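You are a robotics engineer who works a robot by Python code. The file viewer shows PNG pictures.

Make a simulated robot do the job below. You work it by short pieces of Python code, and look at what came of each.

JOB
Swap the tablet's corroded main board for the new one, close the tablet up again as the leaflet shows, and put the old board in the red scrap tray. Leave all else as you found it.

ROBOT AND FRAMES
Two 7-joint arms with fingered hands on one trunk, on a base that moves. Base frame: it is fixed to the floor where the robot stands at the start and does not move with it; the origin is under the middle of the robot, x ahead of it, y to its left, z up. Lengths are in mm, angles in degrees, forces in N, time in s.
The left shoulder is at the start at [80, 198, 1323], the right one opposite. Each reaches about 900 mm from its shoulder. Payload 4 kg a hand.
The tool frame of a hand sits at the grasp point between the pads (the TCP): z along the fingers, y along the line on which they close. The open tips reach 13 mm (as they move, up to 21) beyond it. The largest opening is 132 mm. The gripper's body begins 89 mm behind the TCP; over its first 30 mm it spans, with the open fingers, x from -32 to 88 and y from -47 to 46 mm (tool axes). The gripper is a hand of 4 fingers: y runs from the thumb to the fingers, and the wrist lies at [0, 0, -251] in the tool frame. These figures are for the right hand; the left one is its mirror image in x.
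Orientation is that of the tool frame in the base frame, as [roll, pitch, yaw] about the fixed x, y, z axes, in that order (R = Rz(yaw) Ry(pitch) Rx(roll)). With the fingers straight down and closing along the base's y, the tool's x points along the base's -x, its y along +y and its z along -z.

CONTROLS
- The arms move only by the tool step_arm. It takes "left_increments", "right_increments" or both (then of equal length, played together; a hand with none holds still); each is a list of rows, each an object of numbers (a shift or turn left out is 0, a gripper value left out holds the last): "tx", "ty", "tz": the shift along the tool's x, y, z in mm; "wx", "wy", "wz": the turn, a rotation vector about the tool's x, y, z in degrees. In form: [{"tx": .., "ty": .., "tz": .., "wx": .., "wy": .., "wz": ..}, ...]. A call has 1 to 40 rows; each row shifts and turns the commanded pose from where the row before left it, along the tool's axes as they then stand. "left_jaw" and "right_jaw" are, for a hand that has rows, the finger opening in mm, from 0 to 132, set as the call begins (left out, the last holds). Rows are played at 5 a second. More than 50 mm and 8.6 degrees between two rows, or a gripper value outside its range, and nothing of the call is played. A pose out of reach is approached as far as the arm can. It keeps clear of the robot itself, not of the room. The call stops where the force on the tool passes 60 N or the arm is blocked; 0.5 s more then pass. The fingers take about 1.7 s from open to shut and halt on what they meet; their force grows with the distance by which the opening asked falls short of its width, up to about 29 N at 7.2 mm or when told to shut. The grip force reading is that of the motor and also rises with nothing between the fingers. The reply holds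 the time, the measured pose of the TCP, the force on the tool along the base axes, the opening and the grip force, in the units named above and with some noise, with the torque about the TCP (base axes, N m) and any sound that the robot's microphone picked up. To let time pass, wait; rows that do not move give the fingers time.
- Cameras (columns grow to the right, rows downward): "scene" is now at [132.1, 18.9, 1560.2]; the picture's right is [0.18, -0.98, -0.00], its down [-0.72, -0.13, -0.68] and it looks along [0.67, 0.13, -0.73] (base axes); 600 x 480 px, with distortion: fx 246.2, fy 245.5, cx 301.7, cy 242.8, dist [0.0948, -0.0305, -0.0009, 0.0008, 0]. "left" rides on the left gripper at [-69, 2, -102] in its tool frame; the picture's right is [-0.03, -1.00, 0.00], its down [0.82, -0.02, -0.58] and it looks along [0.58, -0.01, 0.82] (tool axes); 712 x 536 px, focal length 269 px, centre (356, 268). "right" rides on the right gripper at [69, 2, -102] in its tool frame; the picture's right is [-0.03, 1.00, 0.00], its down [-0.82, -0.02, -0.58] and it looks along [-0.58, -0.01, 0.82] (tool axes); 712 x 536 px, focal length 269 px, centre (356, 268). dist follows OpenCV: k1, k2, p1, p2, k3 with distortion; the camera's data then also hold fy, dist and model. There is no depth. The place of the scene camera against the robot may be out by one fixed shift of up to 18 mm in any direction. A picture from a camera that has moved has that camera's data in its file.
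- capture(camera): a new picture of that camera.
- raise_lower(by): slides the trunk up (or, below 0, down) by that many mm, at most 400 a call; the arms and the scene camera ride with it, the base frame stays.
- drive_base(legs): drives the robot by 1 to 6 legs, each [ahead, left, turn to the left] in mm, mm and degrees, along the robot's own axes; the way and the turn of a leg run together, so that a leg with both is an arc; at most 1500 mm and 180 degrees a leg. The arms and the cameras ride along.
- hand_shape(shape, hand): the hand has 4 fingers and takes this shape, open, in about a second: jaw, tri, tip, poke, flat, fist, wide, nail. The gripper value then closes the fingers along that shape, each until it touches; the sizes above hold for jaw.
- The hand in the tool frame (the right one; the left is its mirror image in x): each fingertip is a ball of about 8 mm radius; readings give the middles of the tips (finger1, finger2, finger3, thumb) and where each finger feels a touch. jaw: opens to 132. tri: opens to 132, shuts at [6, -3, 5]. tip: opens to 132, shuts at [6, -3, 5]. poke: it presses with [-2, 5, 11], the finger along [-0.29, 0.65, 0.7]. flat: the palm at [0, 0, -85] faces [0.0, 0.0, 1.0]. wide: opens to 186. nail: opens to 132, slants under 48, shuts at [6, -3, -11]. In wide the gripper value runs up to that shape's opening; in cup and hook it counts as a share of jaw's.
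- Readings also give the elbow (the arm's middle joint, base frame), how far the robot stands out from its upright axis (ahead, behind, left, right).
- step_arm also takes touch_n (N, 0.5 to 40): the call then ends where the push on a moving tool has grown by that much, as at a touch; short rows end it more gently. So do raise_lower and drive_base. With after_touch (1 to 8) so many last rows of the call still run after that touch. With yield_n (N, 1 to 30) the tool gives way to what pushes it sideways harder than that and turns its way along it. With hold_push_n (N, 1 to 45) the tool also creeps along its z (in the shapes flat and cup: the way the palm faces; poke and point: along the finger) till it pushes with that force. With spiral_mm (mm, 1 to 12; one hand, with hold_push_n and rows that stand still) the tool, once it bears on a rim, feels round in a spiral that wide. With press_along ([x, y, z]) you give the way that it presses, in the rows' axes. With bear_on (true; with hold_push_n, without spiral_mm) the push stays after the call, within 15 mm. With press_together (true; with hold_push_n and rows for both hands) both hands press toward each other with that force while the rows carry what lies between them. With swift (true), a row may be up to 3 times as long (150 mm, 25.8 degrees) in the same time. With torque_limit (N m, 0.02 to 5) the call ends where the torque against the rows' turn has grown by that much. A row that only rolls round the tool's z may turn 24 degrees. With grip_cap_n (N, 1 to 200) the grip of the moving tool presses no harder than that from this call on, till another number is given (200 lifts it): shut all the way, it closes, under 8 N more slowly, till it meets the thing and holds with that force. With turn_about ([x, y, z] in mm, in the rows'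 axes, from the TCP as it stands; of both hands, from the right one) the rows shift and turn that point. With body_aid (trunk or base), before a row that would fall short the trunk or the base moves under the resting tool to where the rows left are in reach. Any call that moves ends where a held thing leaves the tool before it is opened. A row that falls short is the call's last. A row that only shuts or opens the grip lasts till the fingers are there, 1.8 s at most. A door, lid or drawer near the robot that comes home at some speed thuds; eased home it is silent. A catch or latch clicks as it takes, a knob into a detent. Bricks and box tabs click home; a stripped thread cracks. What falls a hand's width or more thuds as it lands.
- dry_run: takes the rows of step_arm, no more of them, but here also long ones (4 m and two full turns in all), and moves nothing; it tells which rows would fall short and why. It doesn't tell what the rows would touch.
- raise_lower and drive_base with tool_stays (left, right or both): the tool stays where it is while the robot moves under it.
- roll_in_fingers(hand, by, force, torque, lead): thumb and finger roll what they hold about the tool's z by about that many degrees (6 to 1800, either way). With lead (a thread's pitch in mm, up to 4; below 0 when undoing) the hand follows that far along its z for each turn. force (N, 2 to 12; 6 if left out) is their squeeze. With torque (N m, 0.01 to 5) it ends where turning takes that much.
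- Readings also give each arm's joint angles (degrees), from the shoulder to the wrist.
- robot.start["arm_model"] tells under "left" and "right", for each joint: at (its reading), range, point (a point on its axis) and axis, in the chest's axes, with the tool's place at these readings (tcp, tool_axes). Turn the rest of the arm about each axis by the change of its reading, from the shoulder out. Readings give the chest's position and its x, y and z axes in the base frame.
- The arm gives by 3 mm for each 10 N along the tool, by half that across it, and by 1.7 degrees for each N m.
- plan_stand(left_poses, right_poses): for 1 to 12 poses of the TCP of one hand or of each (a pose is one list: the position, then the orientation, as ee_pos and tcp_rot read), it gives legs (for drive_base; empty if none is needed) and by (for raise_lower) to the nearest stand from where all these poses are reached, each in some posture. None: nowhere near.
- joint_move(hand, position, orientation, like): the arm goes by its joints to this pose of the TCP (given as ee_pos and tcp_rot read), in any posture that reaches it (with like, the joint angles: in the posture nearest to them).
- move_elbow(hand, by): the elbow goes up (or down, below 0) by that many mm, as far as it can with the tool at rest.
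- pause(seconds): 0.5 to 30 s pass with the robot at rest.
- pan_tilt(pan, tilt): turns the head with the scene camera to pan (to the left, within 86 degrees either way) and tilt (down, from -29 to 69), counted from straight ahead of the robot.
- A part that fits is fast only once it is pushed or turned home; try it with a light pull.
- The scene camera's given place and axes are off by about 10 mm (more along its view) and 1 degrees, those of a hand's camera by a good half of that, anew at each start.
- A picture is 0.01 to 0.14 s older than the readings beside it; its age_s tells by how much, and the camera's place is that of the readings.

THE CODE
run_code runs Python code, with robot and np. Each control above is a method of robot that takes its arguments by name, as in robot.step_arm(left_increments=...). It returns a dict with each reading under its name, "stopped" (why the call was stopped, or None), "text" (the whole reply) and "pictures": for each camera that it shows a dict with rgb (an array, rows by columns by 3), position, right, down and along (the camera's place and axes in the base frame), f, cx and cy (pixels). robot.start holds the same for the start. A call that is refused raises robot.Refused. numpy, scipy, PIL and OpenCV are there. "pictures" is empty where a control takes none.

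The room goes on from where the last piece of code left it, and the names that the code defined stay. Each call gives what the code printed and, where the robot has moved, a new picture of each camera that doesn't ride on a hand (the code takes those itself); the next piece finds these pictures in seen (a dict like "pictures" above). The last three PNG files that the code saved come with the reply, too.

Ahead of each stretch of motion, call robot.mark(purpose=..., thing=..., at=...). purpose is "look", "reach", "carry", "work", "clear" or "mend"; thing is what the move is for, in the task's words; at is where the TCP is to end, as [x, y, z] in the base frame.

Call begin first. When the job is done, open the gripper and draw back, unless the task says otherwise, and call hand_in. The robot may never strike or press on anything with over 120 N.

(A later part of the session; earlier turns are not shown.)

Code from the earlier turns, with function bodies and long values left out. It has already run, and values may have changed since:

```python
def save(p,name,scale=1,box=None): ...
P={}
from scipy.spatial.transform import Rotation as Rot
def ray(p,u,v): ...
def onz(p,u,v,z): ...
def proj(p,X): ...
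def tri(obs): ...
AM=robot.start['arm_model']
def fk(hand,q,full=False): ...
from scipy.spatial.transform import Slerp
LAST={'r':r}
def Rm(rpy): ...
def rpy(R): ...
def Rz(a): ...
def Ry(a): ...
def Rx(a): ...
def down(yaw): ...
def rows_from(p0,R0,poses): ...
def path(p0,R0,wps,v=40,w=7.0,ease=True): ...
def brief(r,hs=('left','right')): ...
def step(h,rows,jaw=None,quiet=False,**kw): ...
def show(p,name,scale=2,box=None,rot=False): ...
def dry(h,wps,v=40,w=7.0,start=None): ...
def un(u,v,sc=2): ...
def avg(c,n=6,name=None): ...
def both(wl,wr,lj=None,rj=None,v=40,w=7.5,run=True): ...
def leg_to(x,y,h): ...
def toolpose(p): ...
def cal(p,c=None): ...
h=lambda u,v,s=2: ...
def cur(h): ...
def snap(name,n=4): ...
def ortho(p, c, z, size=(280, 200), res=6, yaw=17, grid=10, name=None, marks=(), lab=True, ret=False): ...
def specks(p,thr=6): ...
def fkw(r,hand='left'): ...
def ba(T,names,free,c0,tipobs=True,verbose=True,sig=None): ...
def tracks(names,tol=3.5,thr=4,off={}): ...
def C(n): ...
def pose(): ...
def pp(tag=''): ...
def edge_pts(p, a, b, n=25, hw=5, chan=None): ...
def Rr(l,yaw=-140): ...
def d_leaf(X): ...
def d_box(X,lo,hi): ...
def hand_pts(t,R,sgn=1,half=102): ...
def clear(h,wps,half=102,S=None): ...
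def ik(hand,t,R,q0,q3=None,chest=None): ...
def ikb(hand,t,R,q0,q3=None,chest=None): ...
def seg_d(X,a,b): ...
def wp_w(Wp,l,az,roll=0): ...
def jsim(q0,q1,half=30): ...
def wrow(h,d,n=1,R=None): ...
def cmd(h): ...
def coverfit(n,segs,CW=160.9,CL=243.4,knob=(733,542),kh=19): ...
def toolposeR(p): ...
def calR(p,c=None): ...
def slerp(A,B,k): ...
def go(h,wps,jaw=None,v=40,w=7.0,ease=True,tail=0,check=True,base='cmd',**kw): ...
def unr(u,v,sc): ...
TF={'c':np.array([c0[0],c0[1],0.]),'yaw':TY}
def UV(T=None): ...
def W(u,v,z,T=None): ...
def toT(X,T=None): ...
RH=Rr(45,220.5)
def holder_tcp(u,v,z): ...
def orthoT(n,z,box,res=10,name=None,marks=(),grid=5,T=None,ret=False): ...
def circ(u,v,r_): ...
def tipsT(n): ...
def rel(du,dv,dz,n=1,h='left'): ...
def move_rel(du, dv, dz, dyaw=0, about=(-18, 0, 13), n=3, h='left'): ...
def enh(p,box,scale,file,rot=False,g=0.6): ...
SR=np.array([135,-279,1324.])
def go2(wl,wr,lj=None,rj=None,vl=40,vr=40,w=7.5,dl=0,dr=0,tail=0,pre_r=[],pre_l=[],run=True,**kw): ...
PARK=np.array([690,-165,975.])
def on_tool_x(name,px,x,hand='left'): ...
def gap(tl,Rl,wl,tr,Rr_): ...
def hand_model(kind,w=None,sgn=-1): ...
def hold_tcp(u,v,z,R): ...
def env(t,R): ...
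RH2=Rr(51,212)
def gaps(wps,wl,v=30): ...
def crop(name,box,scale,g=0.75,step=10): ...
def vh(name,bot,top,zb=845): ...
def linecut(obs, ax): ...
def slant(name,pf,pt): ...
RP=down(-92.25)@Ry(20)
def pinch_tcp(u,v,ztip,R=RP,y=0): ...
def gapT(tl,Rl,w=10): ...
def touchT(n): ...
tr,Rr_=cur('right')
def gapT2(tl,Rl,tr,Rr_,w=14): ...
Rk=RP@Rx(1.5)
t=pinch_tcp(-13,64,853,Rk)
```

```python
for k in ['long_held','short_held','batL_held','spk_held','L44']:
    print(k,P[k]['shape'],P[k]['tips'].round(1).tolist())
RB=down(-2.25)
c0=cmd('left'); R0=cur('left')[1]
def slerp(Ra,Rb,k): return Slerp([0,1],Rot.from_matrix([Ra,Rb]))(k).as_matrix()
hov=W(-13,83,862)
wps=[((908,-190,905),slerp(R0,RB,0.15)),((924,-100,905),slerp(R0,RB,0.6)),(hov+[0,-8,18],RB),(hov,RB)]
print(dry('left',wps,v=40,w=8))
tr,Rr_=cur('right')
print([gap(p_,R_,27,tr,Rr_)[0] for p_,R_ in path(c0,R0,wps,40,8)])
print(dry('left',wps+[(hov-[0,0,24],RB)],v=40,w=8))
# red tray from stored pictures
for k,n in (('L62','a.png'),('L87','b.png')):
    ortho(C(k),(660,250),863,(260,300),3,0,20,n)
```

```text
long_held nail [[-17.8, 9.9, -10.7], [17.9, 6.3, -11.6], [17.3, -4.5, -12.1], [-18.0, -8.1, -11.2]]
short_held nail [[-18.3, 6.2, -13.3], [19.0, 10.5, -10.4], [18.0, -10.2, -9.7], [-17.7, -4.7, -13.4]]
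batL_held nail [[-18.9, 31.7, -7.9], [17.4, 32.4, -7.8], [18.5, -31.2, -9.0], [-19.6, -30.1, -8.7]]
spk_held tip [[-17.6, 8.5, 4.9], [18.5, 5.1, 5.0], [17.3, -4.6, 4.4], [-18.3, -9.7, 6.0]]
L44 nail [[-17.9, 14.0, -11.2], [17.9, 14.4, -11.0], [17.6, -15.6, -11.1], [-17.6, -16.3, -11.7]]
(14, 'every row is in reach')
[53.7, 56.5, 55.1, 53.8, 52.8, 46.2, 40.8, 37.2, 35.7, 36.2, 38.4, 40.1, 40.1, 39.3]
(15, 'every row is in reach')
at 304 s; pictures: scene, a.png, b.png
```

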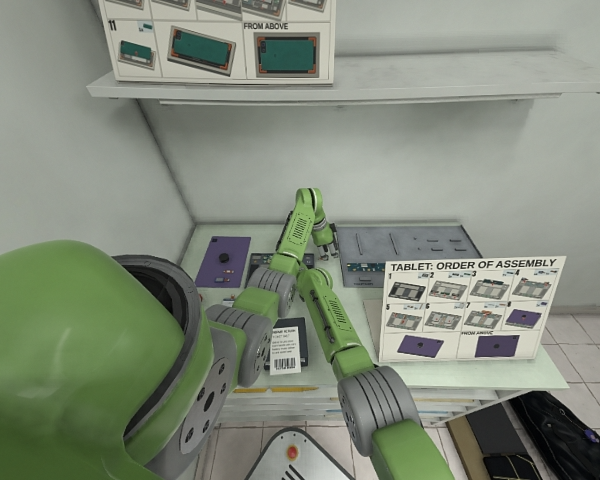

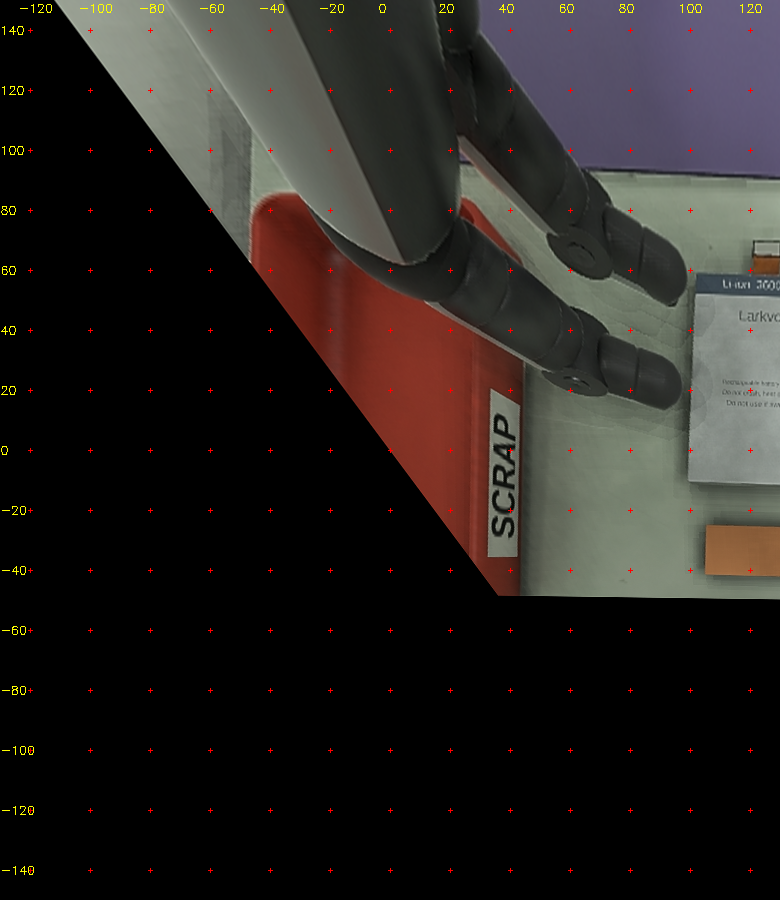

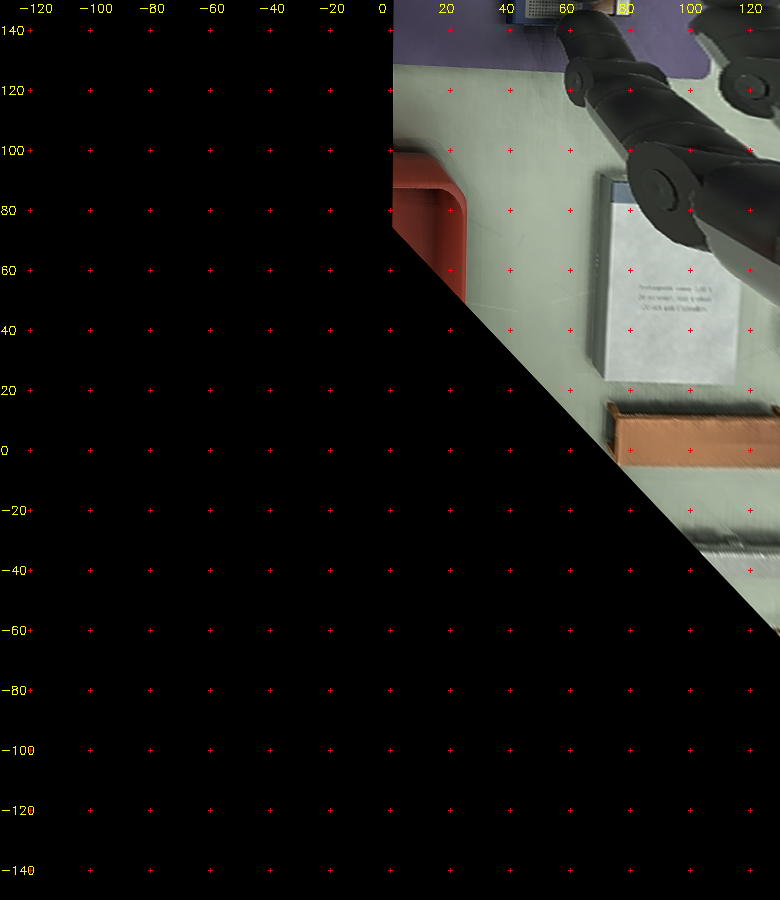

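```python
robot.mark(purpose='reach',thing='corroded main board',at=W(-13,83,842).round().tolist())
r=robot.hand_shape(shape='nail',hand='left'); LAST['r']=r; brief(r)
c0=cmd('left'); R0=cur('left')[1]
wps=[((912,-195,908),slerp(R0,RB,0.15)),((926,-105,908),slerp(R0,RB,0.6)),(hov+[0,-8,18],RB),(hov,RB)]
tr,Rr_=cur('right')
pp=path(c0,R0,wps,36,7.5)
print([gap(p_,R_,max(27,132-16*i),tr,Rr_)[0] for i,(p_,R_) in enumerate(pp)])
r=go('left',wps,jaw=27,v=36,w=7.5,tail=1)
p=snap('L97'); show(p,'a.png',1.6)
print(tipsT('L97').round(1))
orthoT('L97',847.6,(-60,40,30,100),12,'b.png')
orthoT('L97',845,(-125,125,-20,100),5,'c.png',grid=10)
```

```text
left pos [896.5, -219.5, 888.1] rot [-178.6, -20.3, -92.2] F [-0.5, 1.2, 0.4] T [0.03, -0.02, 0.02] w 122.8 gf 0.1 q [20.3, 32.4, 15.1, 53.4, 161.2, 114.8, -20.1] elbow [601.4, -39.7, 1103.8]
right pos [831.9, -38.2, 871.4] rot [-179.8, 50.7, -147.7] F [-2.3, 0.2, 16.5] T [-0.07, 0.16, -0.03] w 0.2 gf 6.2 q [-52.4, 39.3, 12.0, 27.7, 35.3, -37.5, -113.9] elbow [382.9, -214.7, 1124.1]
t 305.2 stopped None []
[51.1, 55.7, 59.8, 58.5, 57.7, 57.7, 50.4, 44.7, 40.9, 38.6, 38.1, 39.4, 40.2, 40.1, 39.3]
left pos [925.9, -25.3, 861.2] rot [-179.6, 0.0, -2.3] F [0.5, 0.7, -0.6] T [0.01, -0.01, 0.03] w 27.6 gf 0.0 q [31.8, 36.4, 10.7, 50.6, 138.3, 120.9, 52.4] elbow [621.5, 6.6, 1108.2]
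t 309.1 stopped None ["left joints allow a turn about the tool's z of: [230.0, -120.0]"]
[[  8.5  63.5 872.6]
 [  8.7  99.4 871.2]
 [-34.7  99.8 870.9]
 [-35.4  63.1 873. ]]
at 309 s; pictures: scene, a.png, b.png, c.png
```

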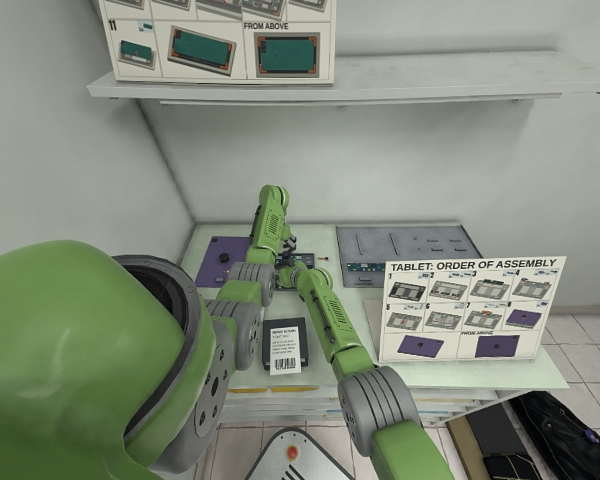

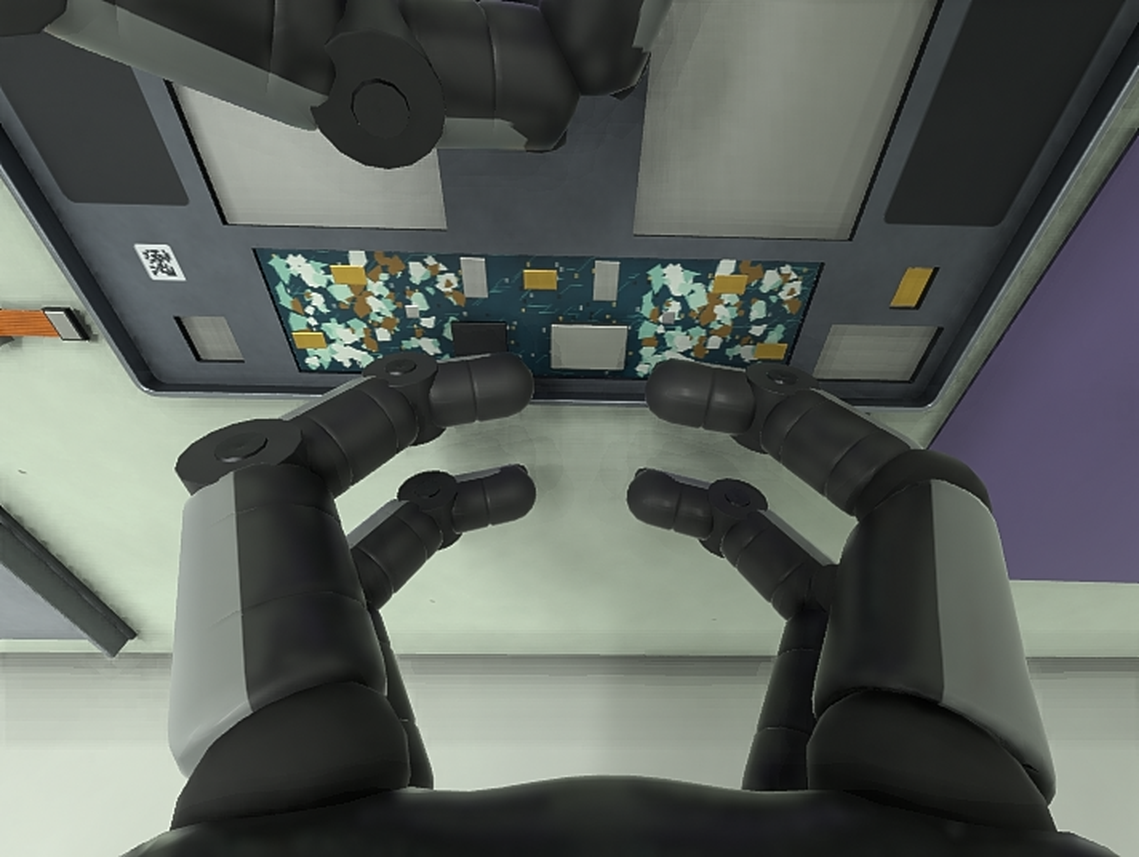

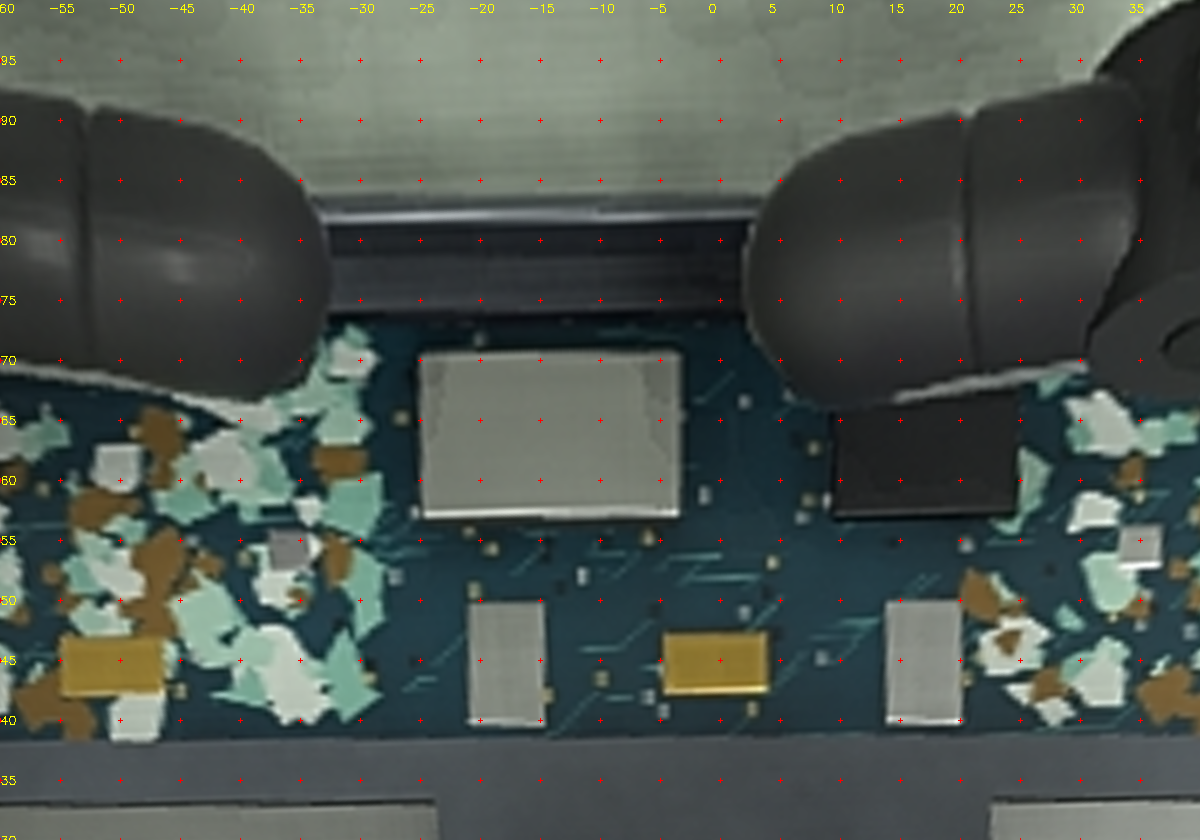

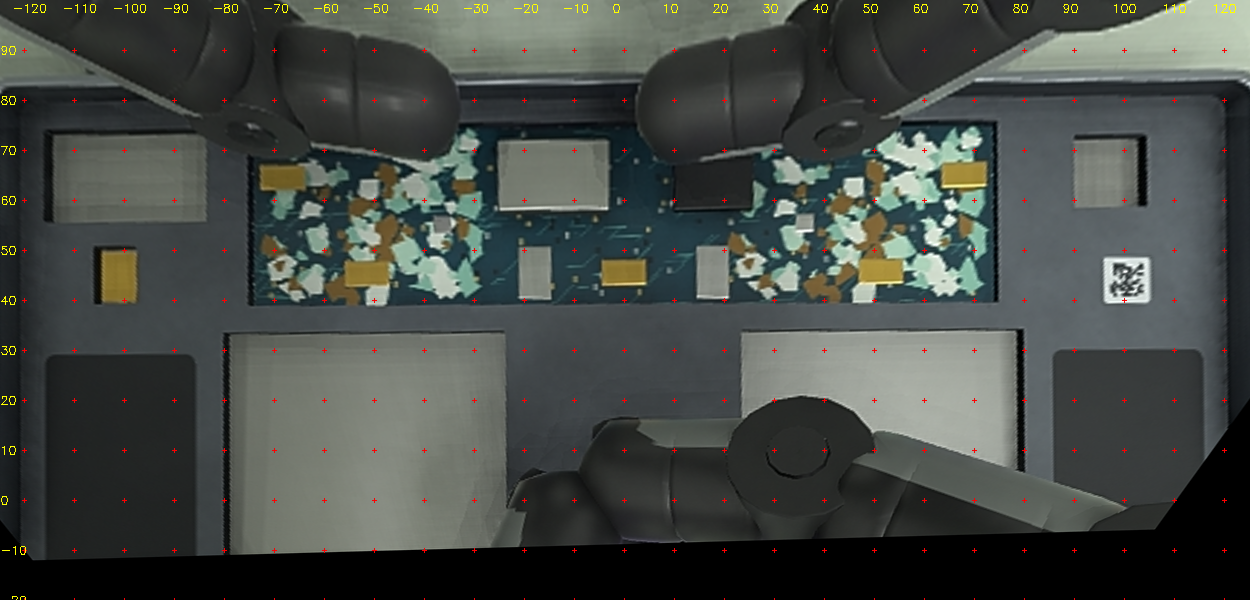

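```python
P['board_ref']=P['L97']
r=step('left',rel(-0.8,-0.6,-13,2)+rel(0,0,-3)+[{}]*4,hold_push_n=None) if False else step('left',rel(-0.8,-0.6,-14,2)+rel(0,0,-10,7),touch_n=4)
p=snap('L98'); print(tipsT('L98').round(1),touchT('L98'))
orthoT('L98',847.6,(-60,40,30,100),12,'b.png')
```

```text
left pos [926.0, -23.8, 841.6] rot [-179.7, 0.1, -2.3] F [1.5, -0.4, 1.9] T [-0.07, 0.06, -0.04] w 26.3 gf 0.1 q [31.8, 37.7, 7.9, 48.8, 141.1, 115.9, 55.2] elbow [619.0, 8.7, 1106.8]
t 311.7 stopped stopped in row 9 (left hand): the force on the tool changed by as much as was asked; the commanded pose now lies on the row's line, as far along as the tool got ["left joints allow a turn about the tool's z of: [230.0, -110.0]", "stopped in row 9 (left hand): the force on the tool changed by as much as was asked; the commanded pose now lies on the row's line, as far along as the tool got"]
[[  6.3  65.  850.7]
 [  7.7 100.9 850.6]
 [-35.7 101.4 850.2]
 [-35.1  65.5 852.3]] [[9.4, 65.7, 844.9], None, None, None]
at 312 s; pictures: scene, b.png
```

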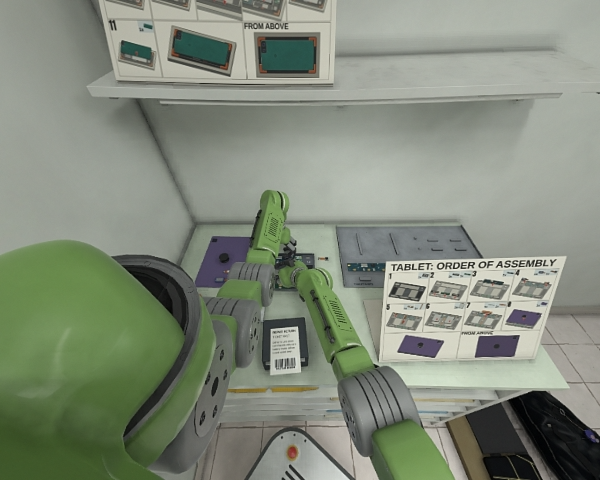

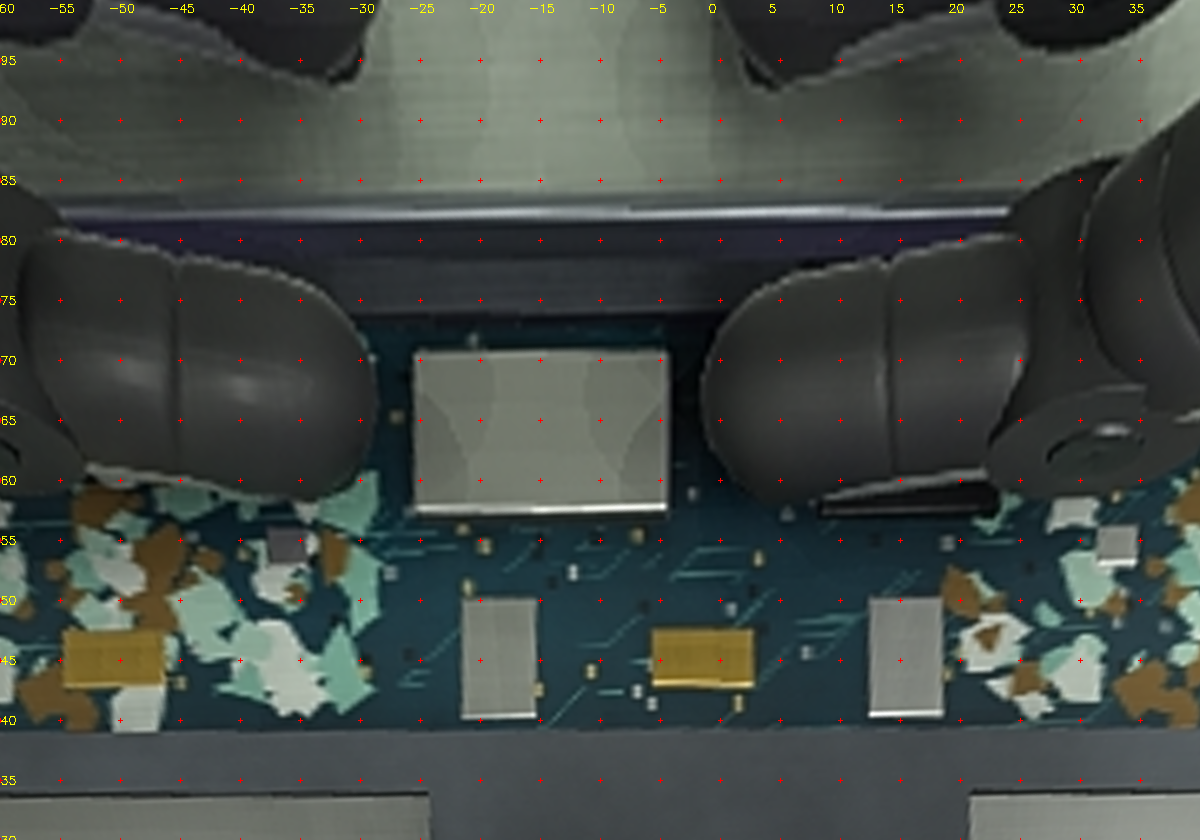

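```python
r=step('left',[{}]*3,hold_push_n=6,quiet=True)
r=step('left',[{}]*5,jaw=3,grip_cap_n=22,hold_push_n=6)
p=snap('L99'); print(tipsT('L99').round(1),touchT('L99'),r['left_fingertips'])
orthoT('L99',847.6,(-60,40,30,100),12,'b.png')
```

```text
left pos [925.2, -24.5, 841.3] rot [-179.8, 0.1, -2.2] F [-0.3, -0.2, 6.3] T [-0.03, 0.13, 0.01] w 12.7 gf 5.0 q [31.8, 37.8, 7.7, 48.6, 141.3, 115.5, 55.4] elbow [619.0, 8.7, 1106.8]
t 314.0 stopped None ["left joints allow a turn about the tool's z of: [230.0, -110.0]"]
[[  1.4  66.2 851.3]
 [ -5.8 101.9 853.3]
 [-22.2 102.4 853.6]
 [-30.3  65.4 851.7]] [[-2.7, 64.7, 846.9], None, None, [-25.1, 66.1, 846.6]] [[-17.7, 14.5, -10.8], [18.0, 7.3, -12.9], [18.5, -9.1, -13.1], [-18.5, -17.2, -11.0]]
at 314 s; pictures: scene, b.png
```

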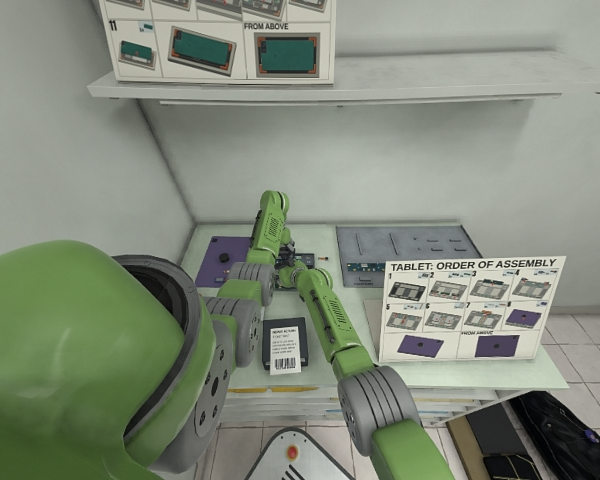

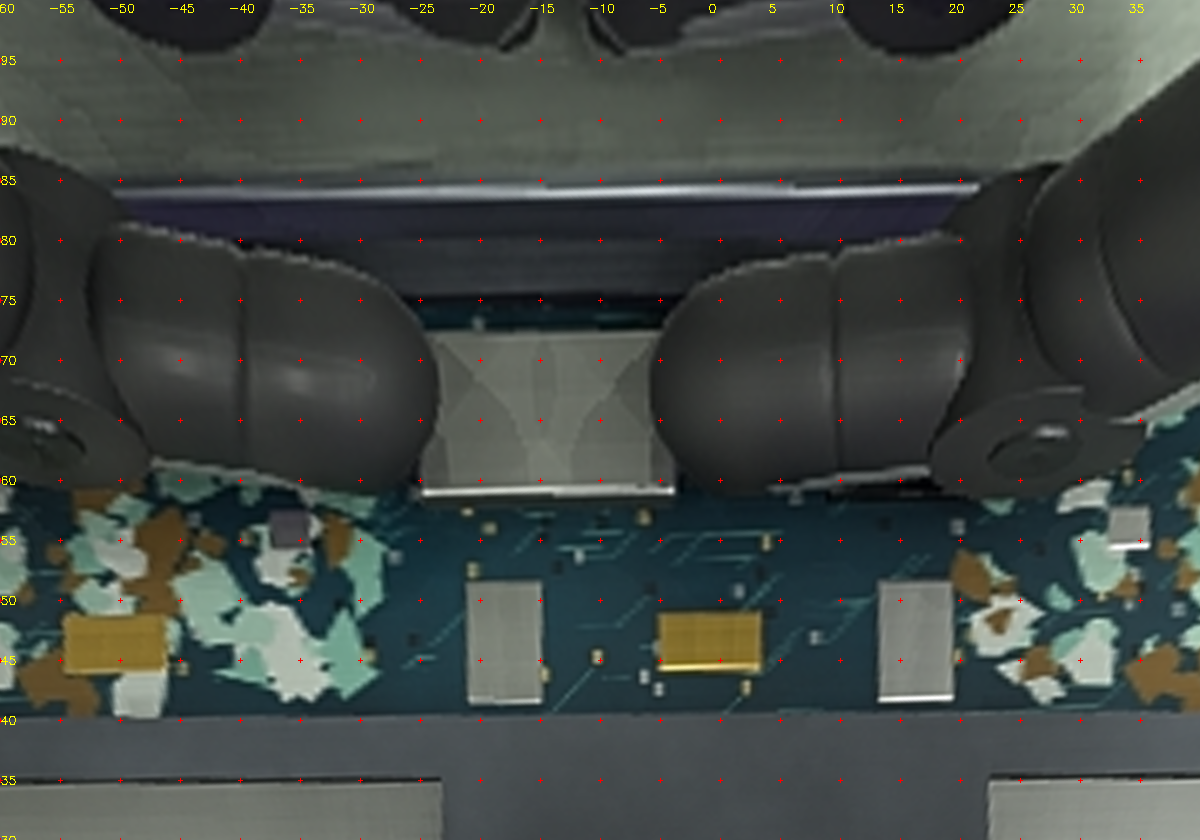

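```python
r=step('left',[{}]*4,jaw=0,grip_cap_n=24,hold_push_n=5)
print(r['left_fingertips'],r.get('left_touch'))
p=snap('L100'); print(tipsT('L100').round(1),touchT('L100'))
```

```text
left pos [925.2, -24.6, 841.5] rot [-179.8, 0.1, -2.2] F [0.2, 0.0, 4.7] T [-0.02, 0.1, 0.02] w 12.4 gf 5.3 q [31.8, 37.7, 7.8, 48.7, 141.2, 115.7, 55.3] elbow [619.0, 8.7, 1106.8]
t 315.0 stopped None ["left joints allow a turn about the tool's z of: [230.0, -110.0]"]
[[-17.7, 14.5, -10.8], [18.0, 7.3, -12.9], [18.5, -9.1, -13.1], [-18.5, -17.2, -11.0]] [[-18.1, 9.3, -5.2], None, None, [-18.1, -11.7, -6.7]]
[[  1.4  66.1 851.4]
 [ -5.8 101.8 853.5]
 [-22.2 102.3 853.8]
 [-30.3  65.3 851.9]] [[-3.8, 65.7, 845.9], None, None, [-24.8, 65.7, 847.5]]
at 315 s; pictures: scene
```

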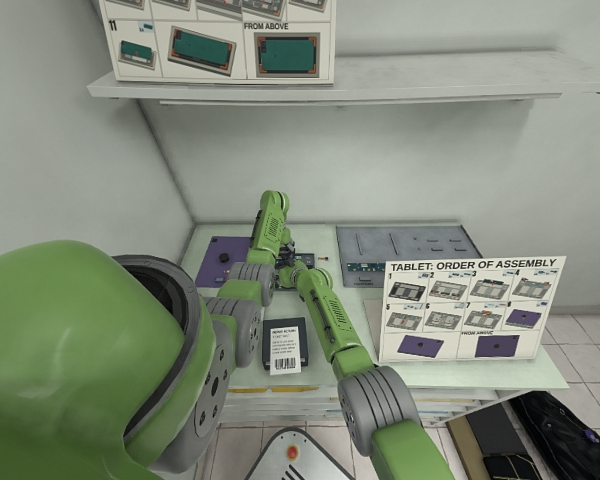

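```python
robot.mark(purpose='work',thing='corroded main board',at=W(-14,83,848).round().tolist())
r=step('left',rel(0,0,7,6)+[{}])
print(r['left_fingertips'],r.get('left_touch'),r.get('heard'),r['right_ft_force'])
p=snap('L101'); print(tipsT('L101').round(1),touchT('L101'))
show(p,'a.png',1.6)
q=avg('right',3,'R101'); enh(q,(140,170,440,270),4,'b.png')
```

```text
left pos [924.7, -24.5, 845.1] rot [-179.8, 0.0, -2.1] F [2.2, -0.3, 0.2] T [0.01, -0.01, 0.09] w 7.2 gf 12.9 q [31.8, 36.7, 8.8, 49.8, 140.3, 117.2, 54.5] elbow [617.4, 7.7, 1104.1]
t 316.9 stopped None ["left joints allow a turn about the tool's z of: [230.0, -110.0]"]
[[-17.8, 15.3, -9.8], [17.4, 6.2, -14.1], [17.9, -6.6, -12.9], [-18.1, -17.1, -9.9]] [[-20.6, 10.1, -2.8], None, None, [-15.7, -12.4, -2.4]] None [-3.2, 0.3, 18.0]
[[  0.7  64.4 853.7]
 [ -8.4  99.6 858. ]
 [-21.2 100.  856.9]
 [-31.7  64.  854. ]] [[-4.5, 61.6, 846.7], None, None, [-27.0, 66.4, 846.4]]
at 317 s; pictures: scene, a.png, b.png
```

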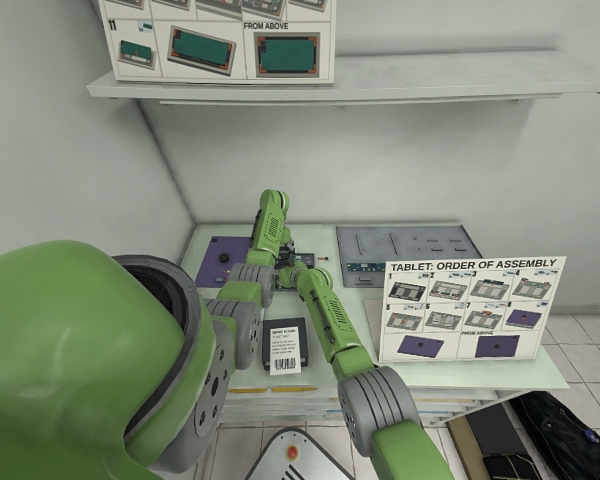

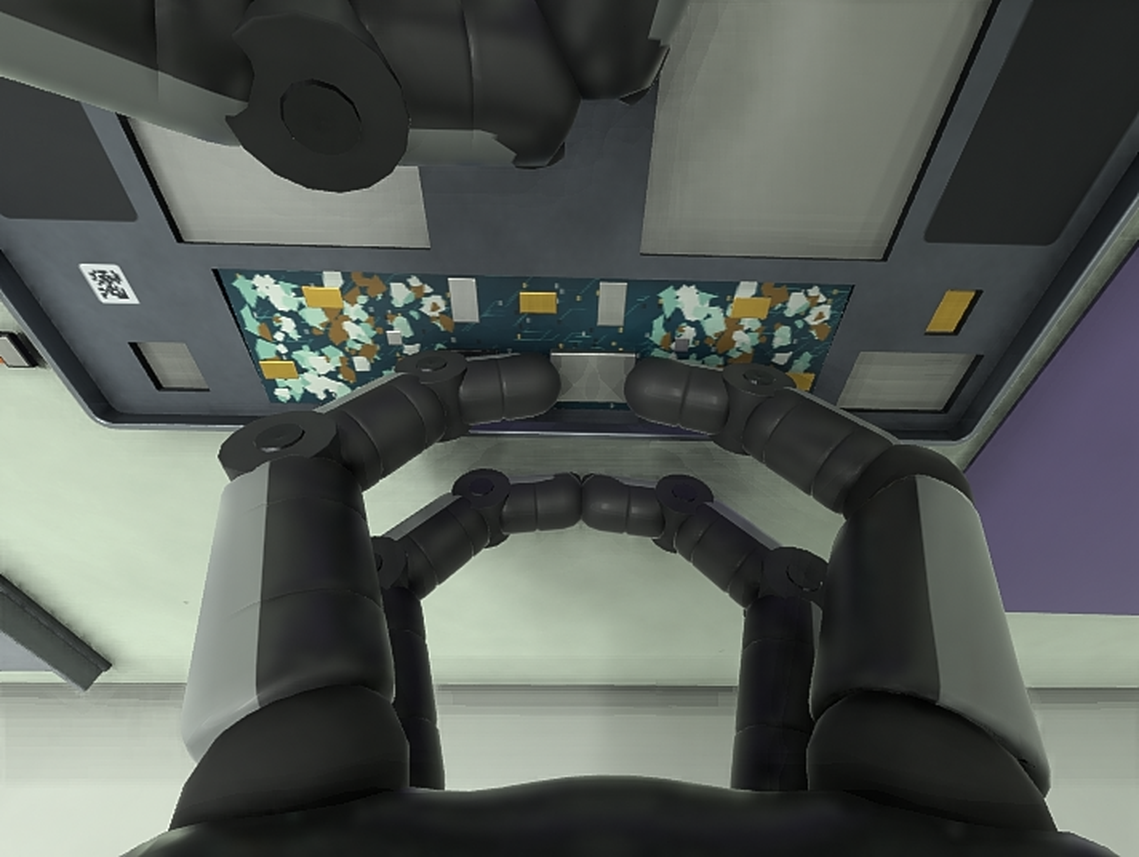

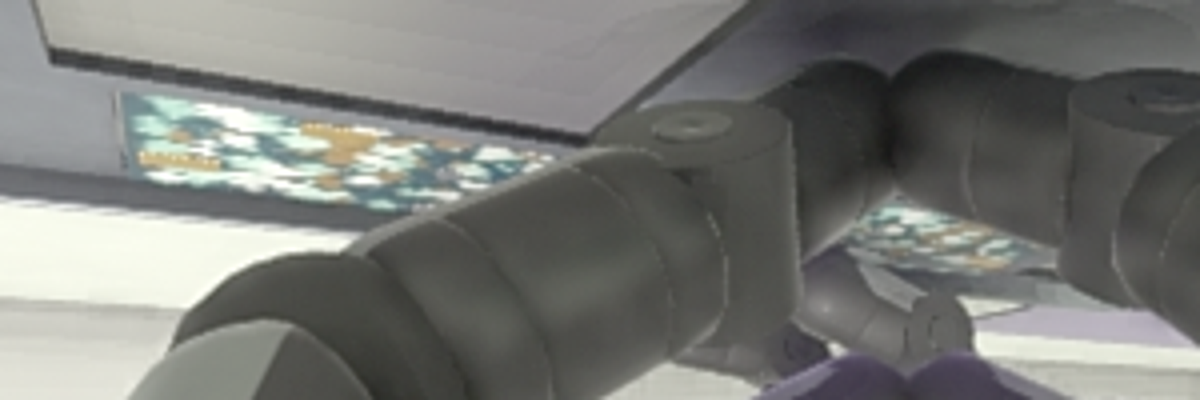

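```python
r=step('left',rel(0,0,6,6)+[{}])
print(r['left_fingertips'],r.get('left_touch'),r.get('heard'),r['right_ft_force'])
p=snap('L102'); print(tipsT('L102').round(1),touchT('L102'))
show(p,'a.png',1.6)
q=avg('right',3,'R102'); enh(q,(140,170,440,270),4,'b.png')
```

```text
left pos [925.6, -24.5, 850.6] rot [-179.8, 0.0, -2.2] F [-0.2, 0.2, -0.5] T [-0.01, 0.03, 0.04] w 7.2 gf 24.3 q [31.8, 36.9, 9.3, 49.7, 139.8, 118.2, 53.9] elbow [617.7, 7.9, 1107.3]
t 318.5 stopped None ["left joints allow a turn about the tool's z of: [230.0, -120.0]"]
[[-17.8, 15.3, -9.8], [17.5, 6.0, -14.7], [18.0, -4.6, -14.2], [-18.6, -16.4, -10.6]] [[-20.2, 9.8, -1.6], None, None, [-22.0, -11.4, -2.0]] None [-2.9, -0.7, 17.5]
[[  1.7  65.5 859.9]
 [ -7.5 100.8 864.8]
 [-18.1 101.3 864.4]
 [-29.9  64.7 860.9]] [[-3.8, 63.1, 851.8], None, None, [-25.0, 61.3, 852.3]]
at 319 s; pictures: scene, a.png, b.png
```

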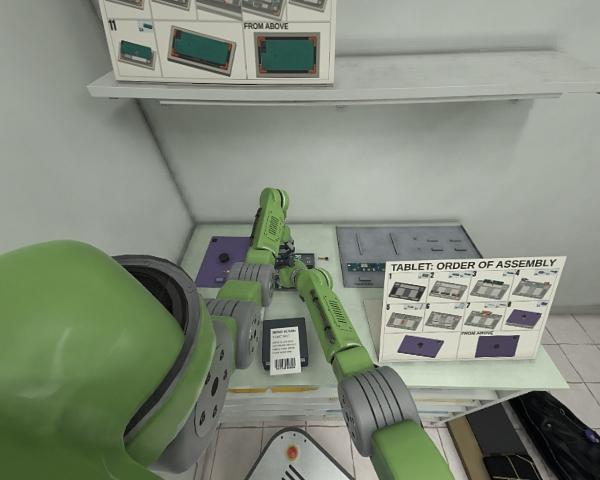

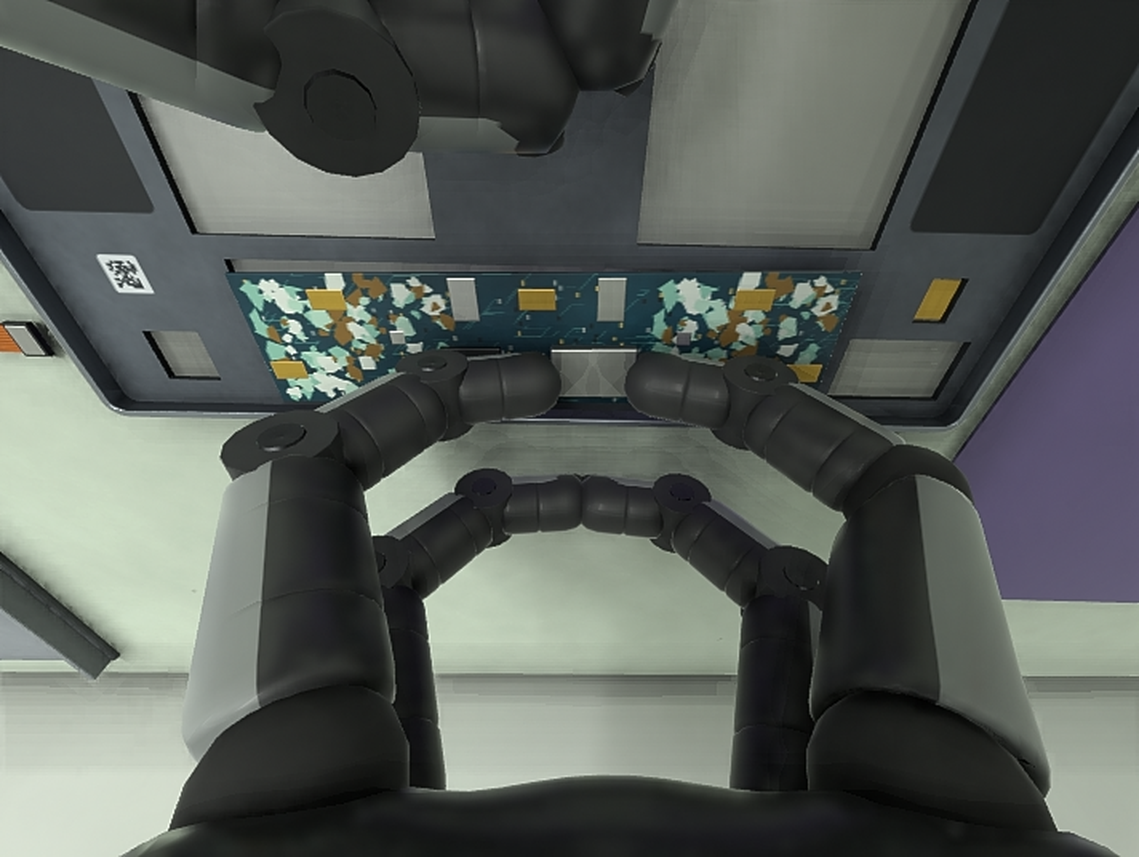

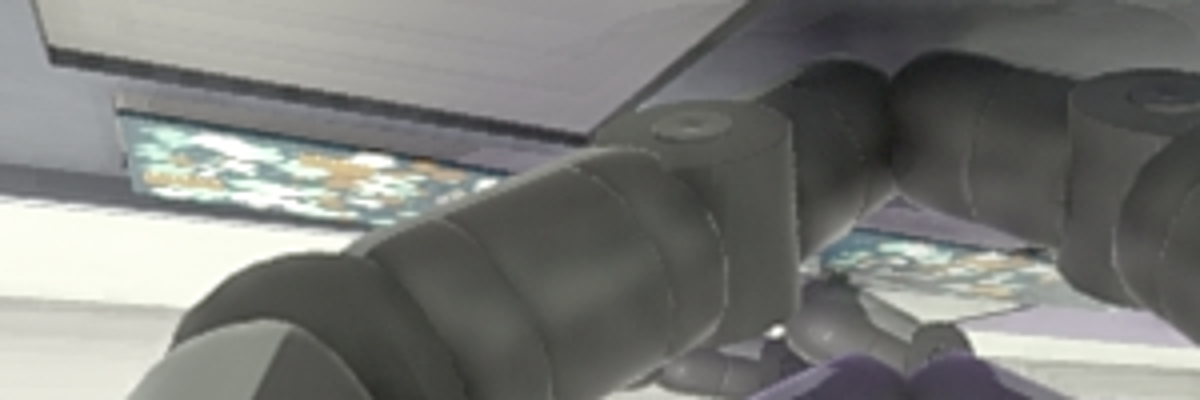

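```python
print([l for l in LAST['r']['text'].split('\n') if 'heard' in l])
P['board_held_old']=P['L102']
print({k:robot.start[k] for k in robot.start if k.startswith('right_') })
print(RH,PARK,SR)
enh(P['L96'],(250,240,420,380),7,'a.png')
enh(P['L89'],(270,290,380,400),9,'b.png')
enh(P['S93'],(330,240,420,300),12,'c.png')
```

```text
[]
{'right_ee_pos': [357.1, -151.0, 948.8], 'right_tcp_rot': [179.9, -0.1, 179.9], 'right_ft_force': [-0.2, -0.5, -0.9], 'right_ft_torque': [0.02, 0.01, -0.01], 'right_grip_width': 132.0, 'right_grip_force': 0.1, 'right_shape': 'jaw', 'right_fingertips': [[18.0, 74.3, 4.6], [-17.4, 73.7, 5.9], [-18.1, -74.9, 5.6], [18.0, -74.2, 5.8]], 'right_joint angles': [-9.4, -49.6, 82.4, 84.8, 107.7, 161.8, 27.1], 'right_elbow': [76.2, -198.6, 1091.4]}
[[-0.54 -0.65  0.54]
 [-0.46  0.76  0.46]
 [-0.71  0.   -0.71]] [ 690. -165.  975.] [ 135. -279. 1324.]
at 319 s; pictures: a.png, b.png, c.png
```

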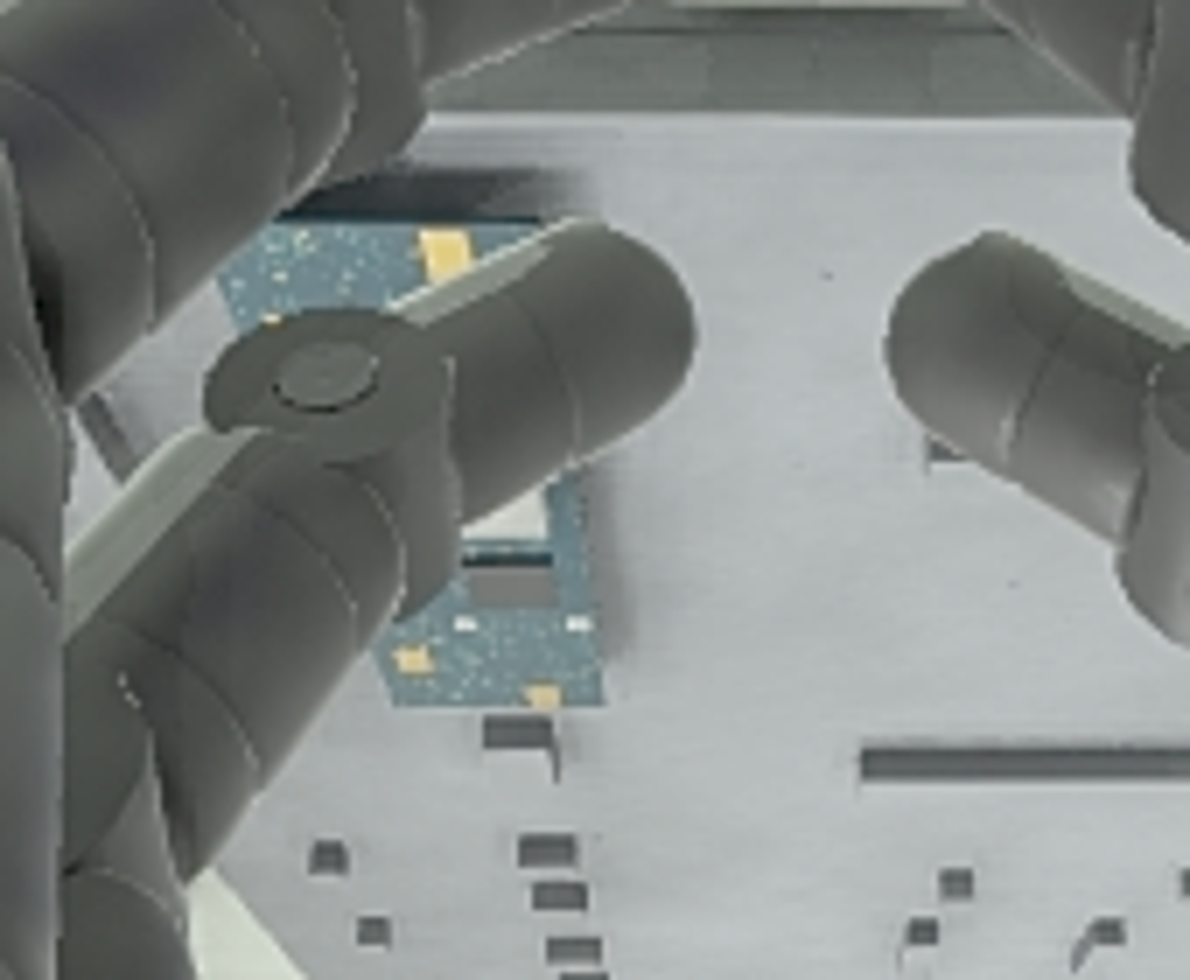

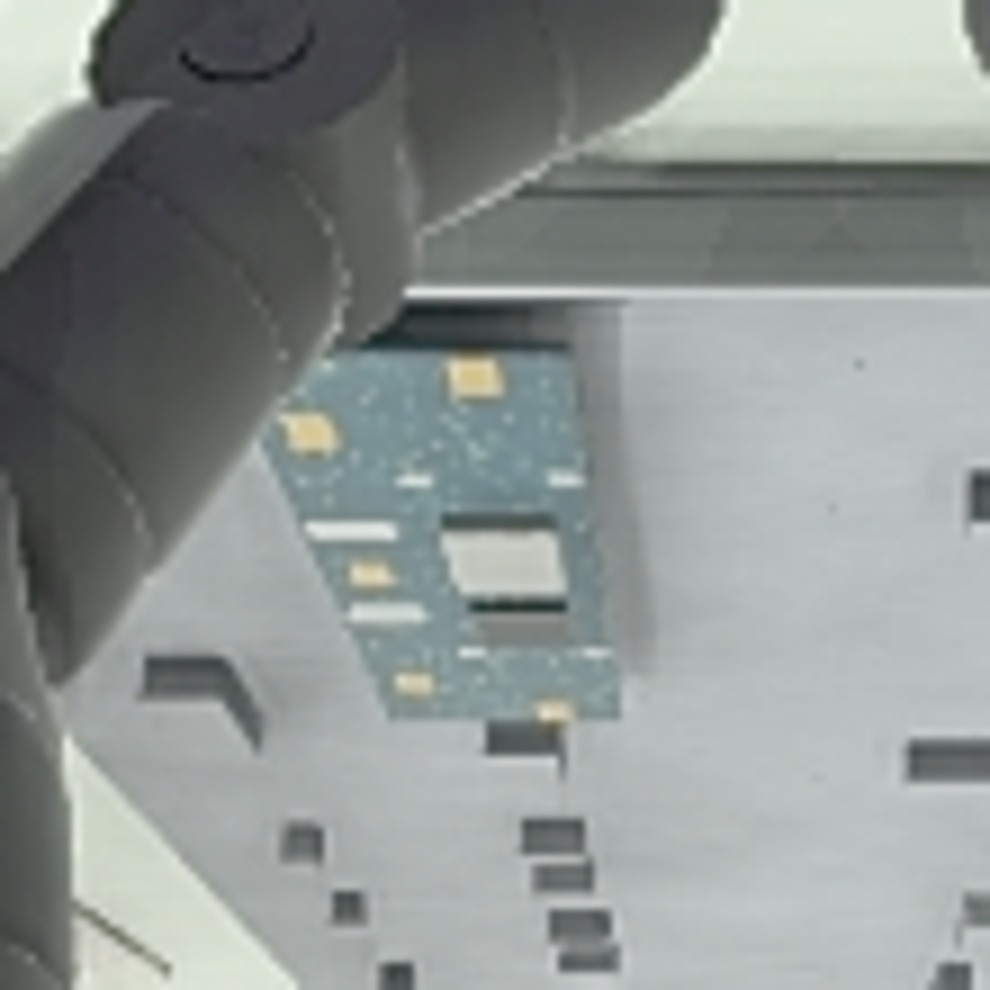

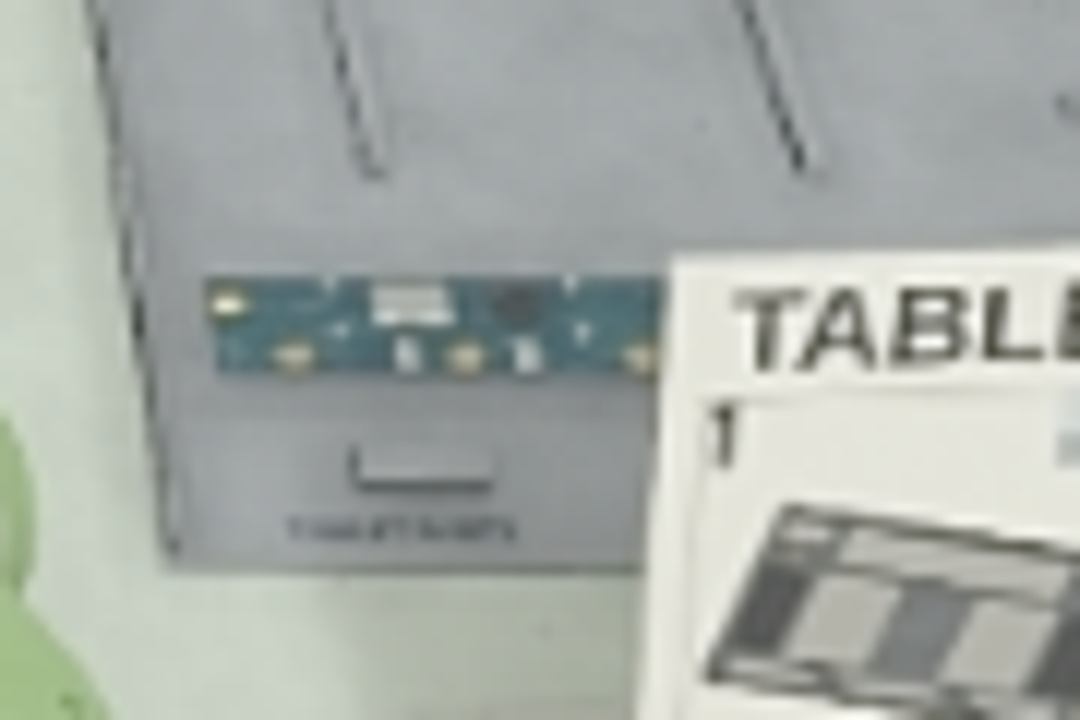

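```python
def cp(o,s,x,y): return (o[0]+x/s-0.5,o[1]+y/s-0.5)
a=[cp((270,290),9,*k) for k in [(572,349),(388,718),(622,718)]]
b=[cp((250,240),7,*k) for k in [(393,707),(605,706)]]
for z in (846,850,854,858):
    A=[onz(C('L89'),*k,z) for k in a]; B=[onz(C('L96'),*k,z) for k in b]
    print(z,np.round(A,1)[:,:2].tolist(),np.round(B,1)[:,:2].tolist(),round(np.linalg.norm(A[0]-A[2]),1),round(np.linalg.norm(A[1]-A[2]),1),round(np.linalg.norm(B[0]-B[1]),1))
ql=LAST['r']['left_joint angles']
def arm_pts(hand,q,chest=None):
    r=dict(LAST['r']); r[hand+'_joint angles']=list(q)
    if chest is not None: r['chest position']=chest
    return fkw(r,hand)[2]
print(arm_pts('left',ql).round(0), np.array(AM['left']['range']).tolist())
NB=np.array([858,-347,858.])
for nm,Rk,t in [('A',RP,NB-RP@np.array([-18,0,5.])),('B',RB,NB+[18,0,-11]),('edge',down(-90),NB+[-8,-13,3])]:
    for dz in (0,-60):
        ch=np.array(LAST['r']['chest position'])+[0,0,dz]
        for q3 in (10,):
            q,e=ikb('left',t,Rk,[20,33,13,52,160,111,-19 if nm!='B' else 50],None,ch); pts=arm_pts('left',q,ch)
            print(nm,dz,t.round(0),q.round(0),round(e,1),pts[3].round(0),pts[5].round(0))
```

```text
846 [[870.6, -289.6], [829.0, -441.8], [866.2, -442.6]] [[828.3, -440.2], [865.7, -440.9]] 153.1 37.2 37.4
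850 [[871.6, -279.7], [831.7, -425.8], [867.4, -426.6]] [[830.6, -428.7], [866.7, -429.4]] 146.9 35.7 36.0
854 [[872.6, -269.8], [834.3, -409.8], [868.6, -410.5]] [[832.9, -417.3], [867.6, -417.9]] 140.8 34.2 34.7
858 [[873.6, -259.9], [837.0, -393.8], [869.7, -394.5]] [[835.2, -405.8], [868.6, -406.4]] 134.6 32.7 33.4
[[ 374.   34. 1431.]
 [ 374.   34. 1331.]
 [ 474.   23. 1196.]
 [ 619.    8. 1106.]
 [ 719.   -3. 1080.]
 [ 925.  -25. 1102.]
 [ 925.  -24. 1032.]] [[-107.0, 107.0], [-66.0, 124.0], [-26.0, 95.0], [2.0, 147.0], [-164.0, 164.0], [-164.0, 164.0], [-172.0, 172.0]]
A 0 [ 857. -362.  869.] [  5.  52. -12.  54. 164. 101.  -0.] 4.7 [ 598. -113. 1122.] [ 855. -281. 1109.]
A -60 [ 857. -362.  869.] [  5.  43.  12.  47. 161. 111.  -4.] 0.0 [ 603. -112. 1079.] [ 861. -276. 1105.]
B 0 [ 876. -347.  847.] [  1.  69. -12.  19. 155.  85. 100.] 9.7 [ 627. -158. 1210.] [ 856. -331. 1101.]
B -60 [ 876. -347.  847.] [  1.  75. -12.  19. 151.  96.  96.] 2.6 [ 635. -164. 1181.] [ 871. -343. 1099.]
edge 0 [ 850. -360.  861.] [ -2.  70. -12.  19. 153.  90.  13.] 3.2 [ 620. -170. 1217.] [ 843. -354. 1113.]
edge -60 [ 850. -360.  861.] [ -2.  61.   1.  29. 144. 111.   4.] 0.0 [ 614. -165. 1143.] [ 850. -360. 1112.]
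at 319 s; pictures: none, as the robot has not moved
```

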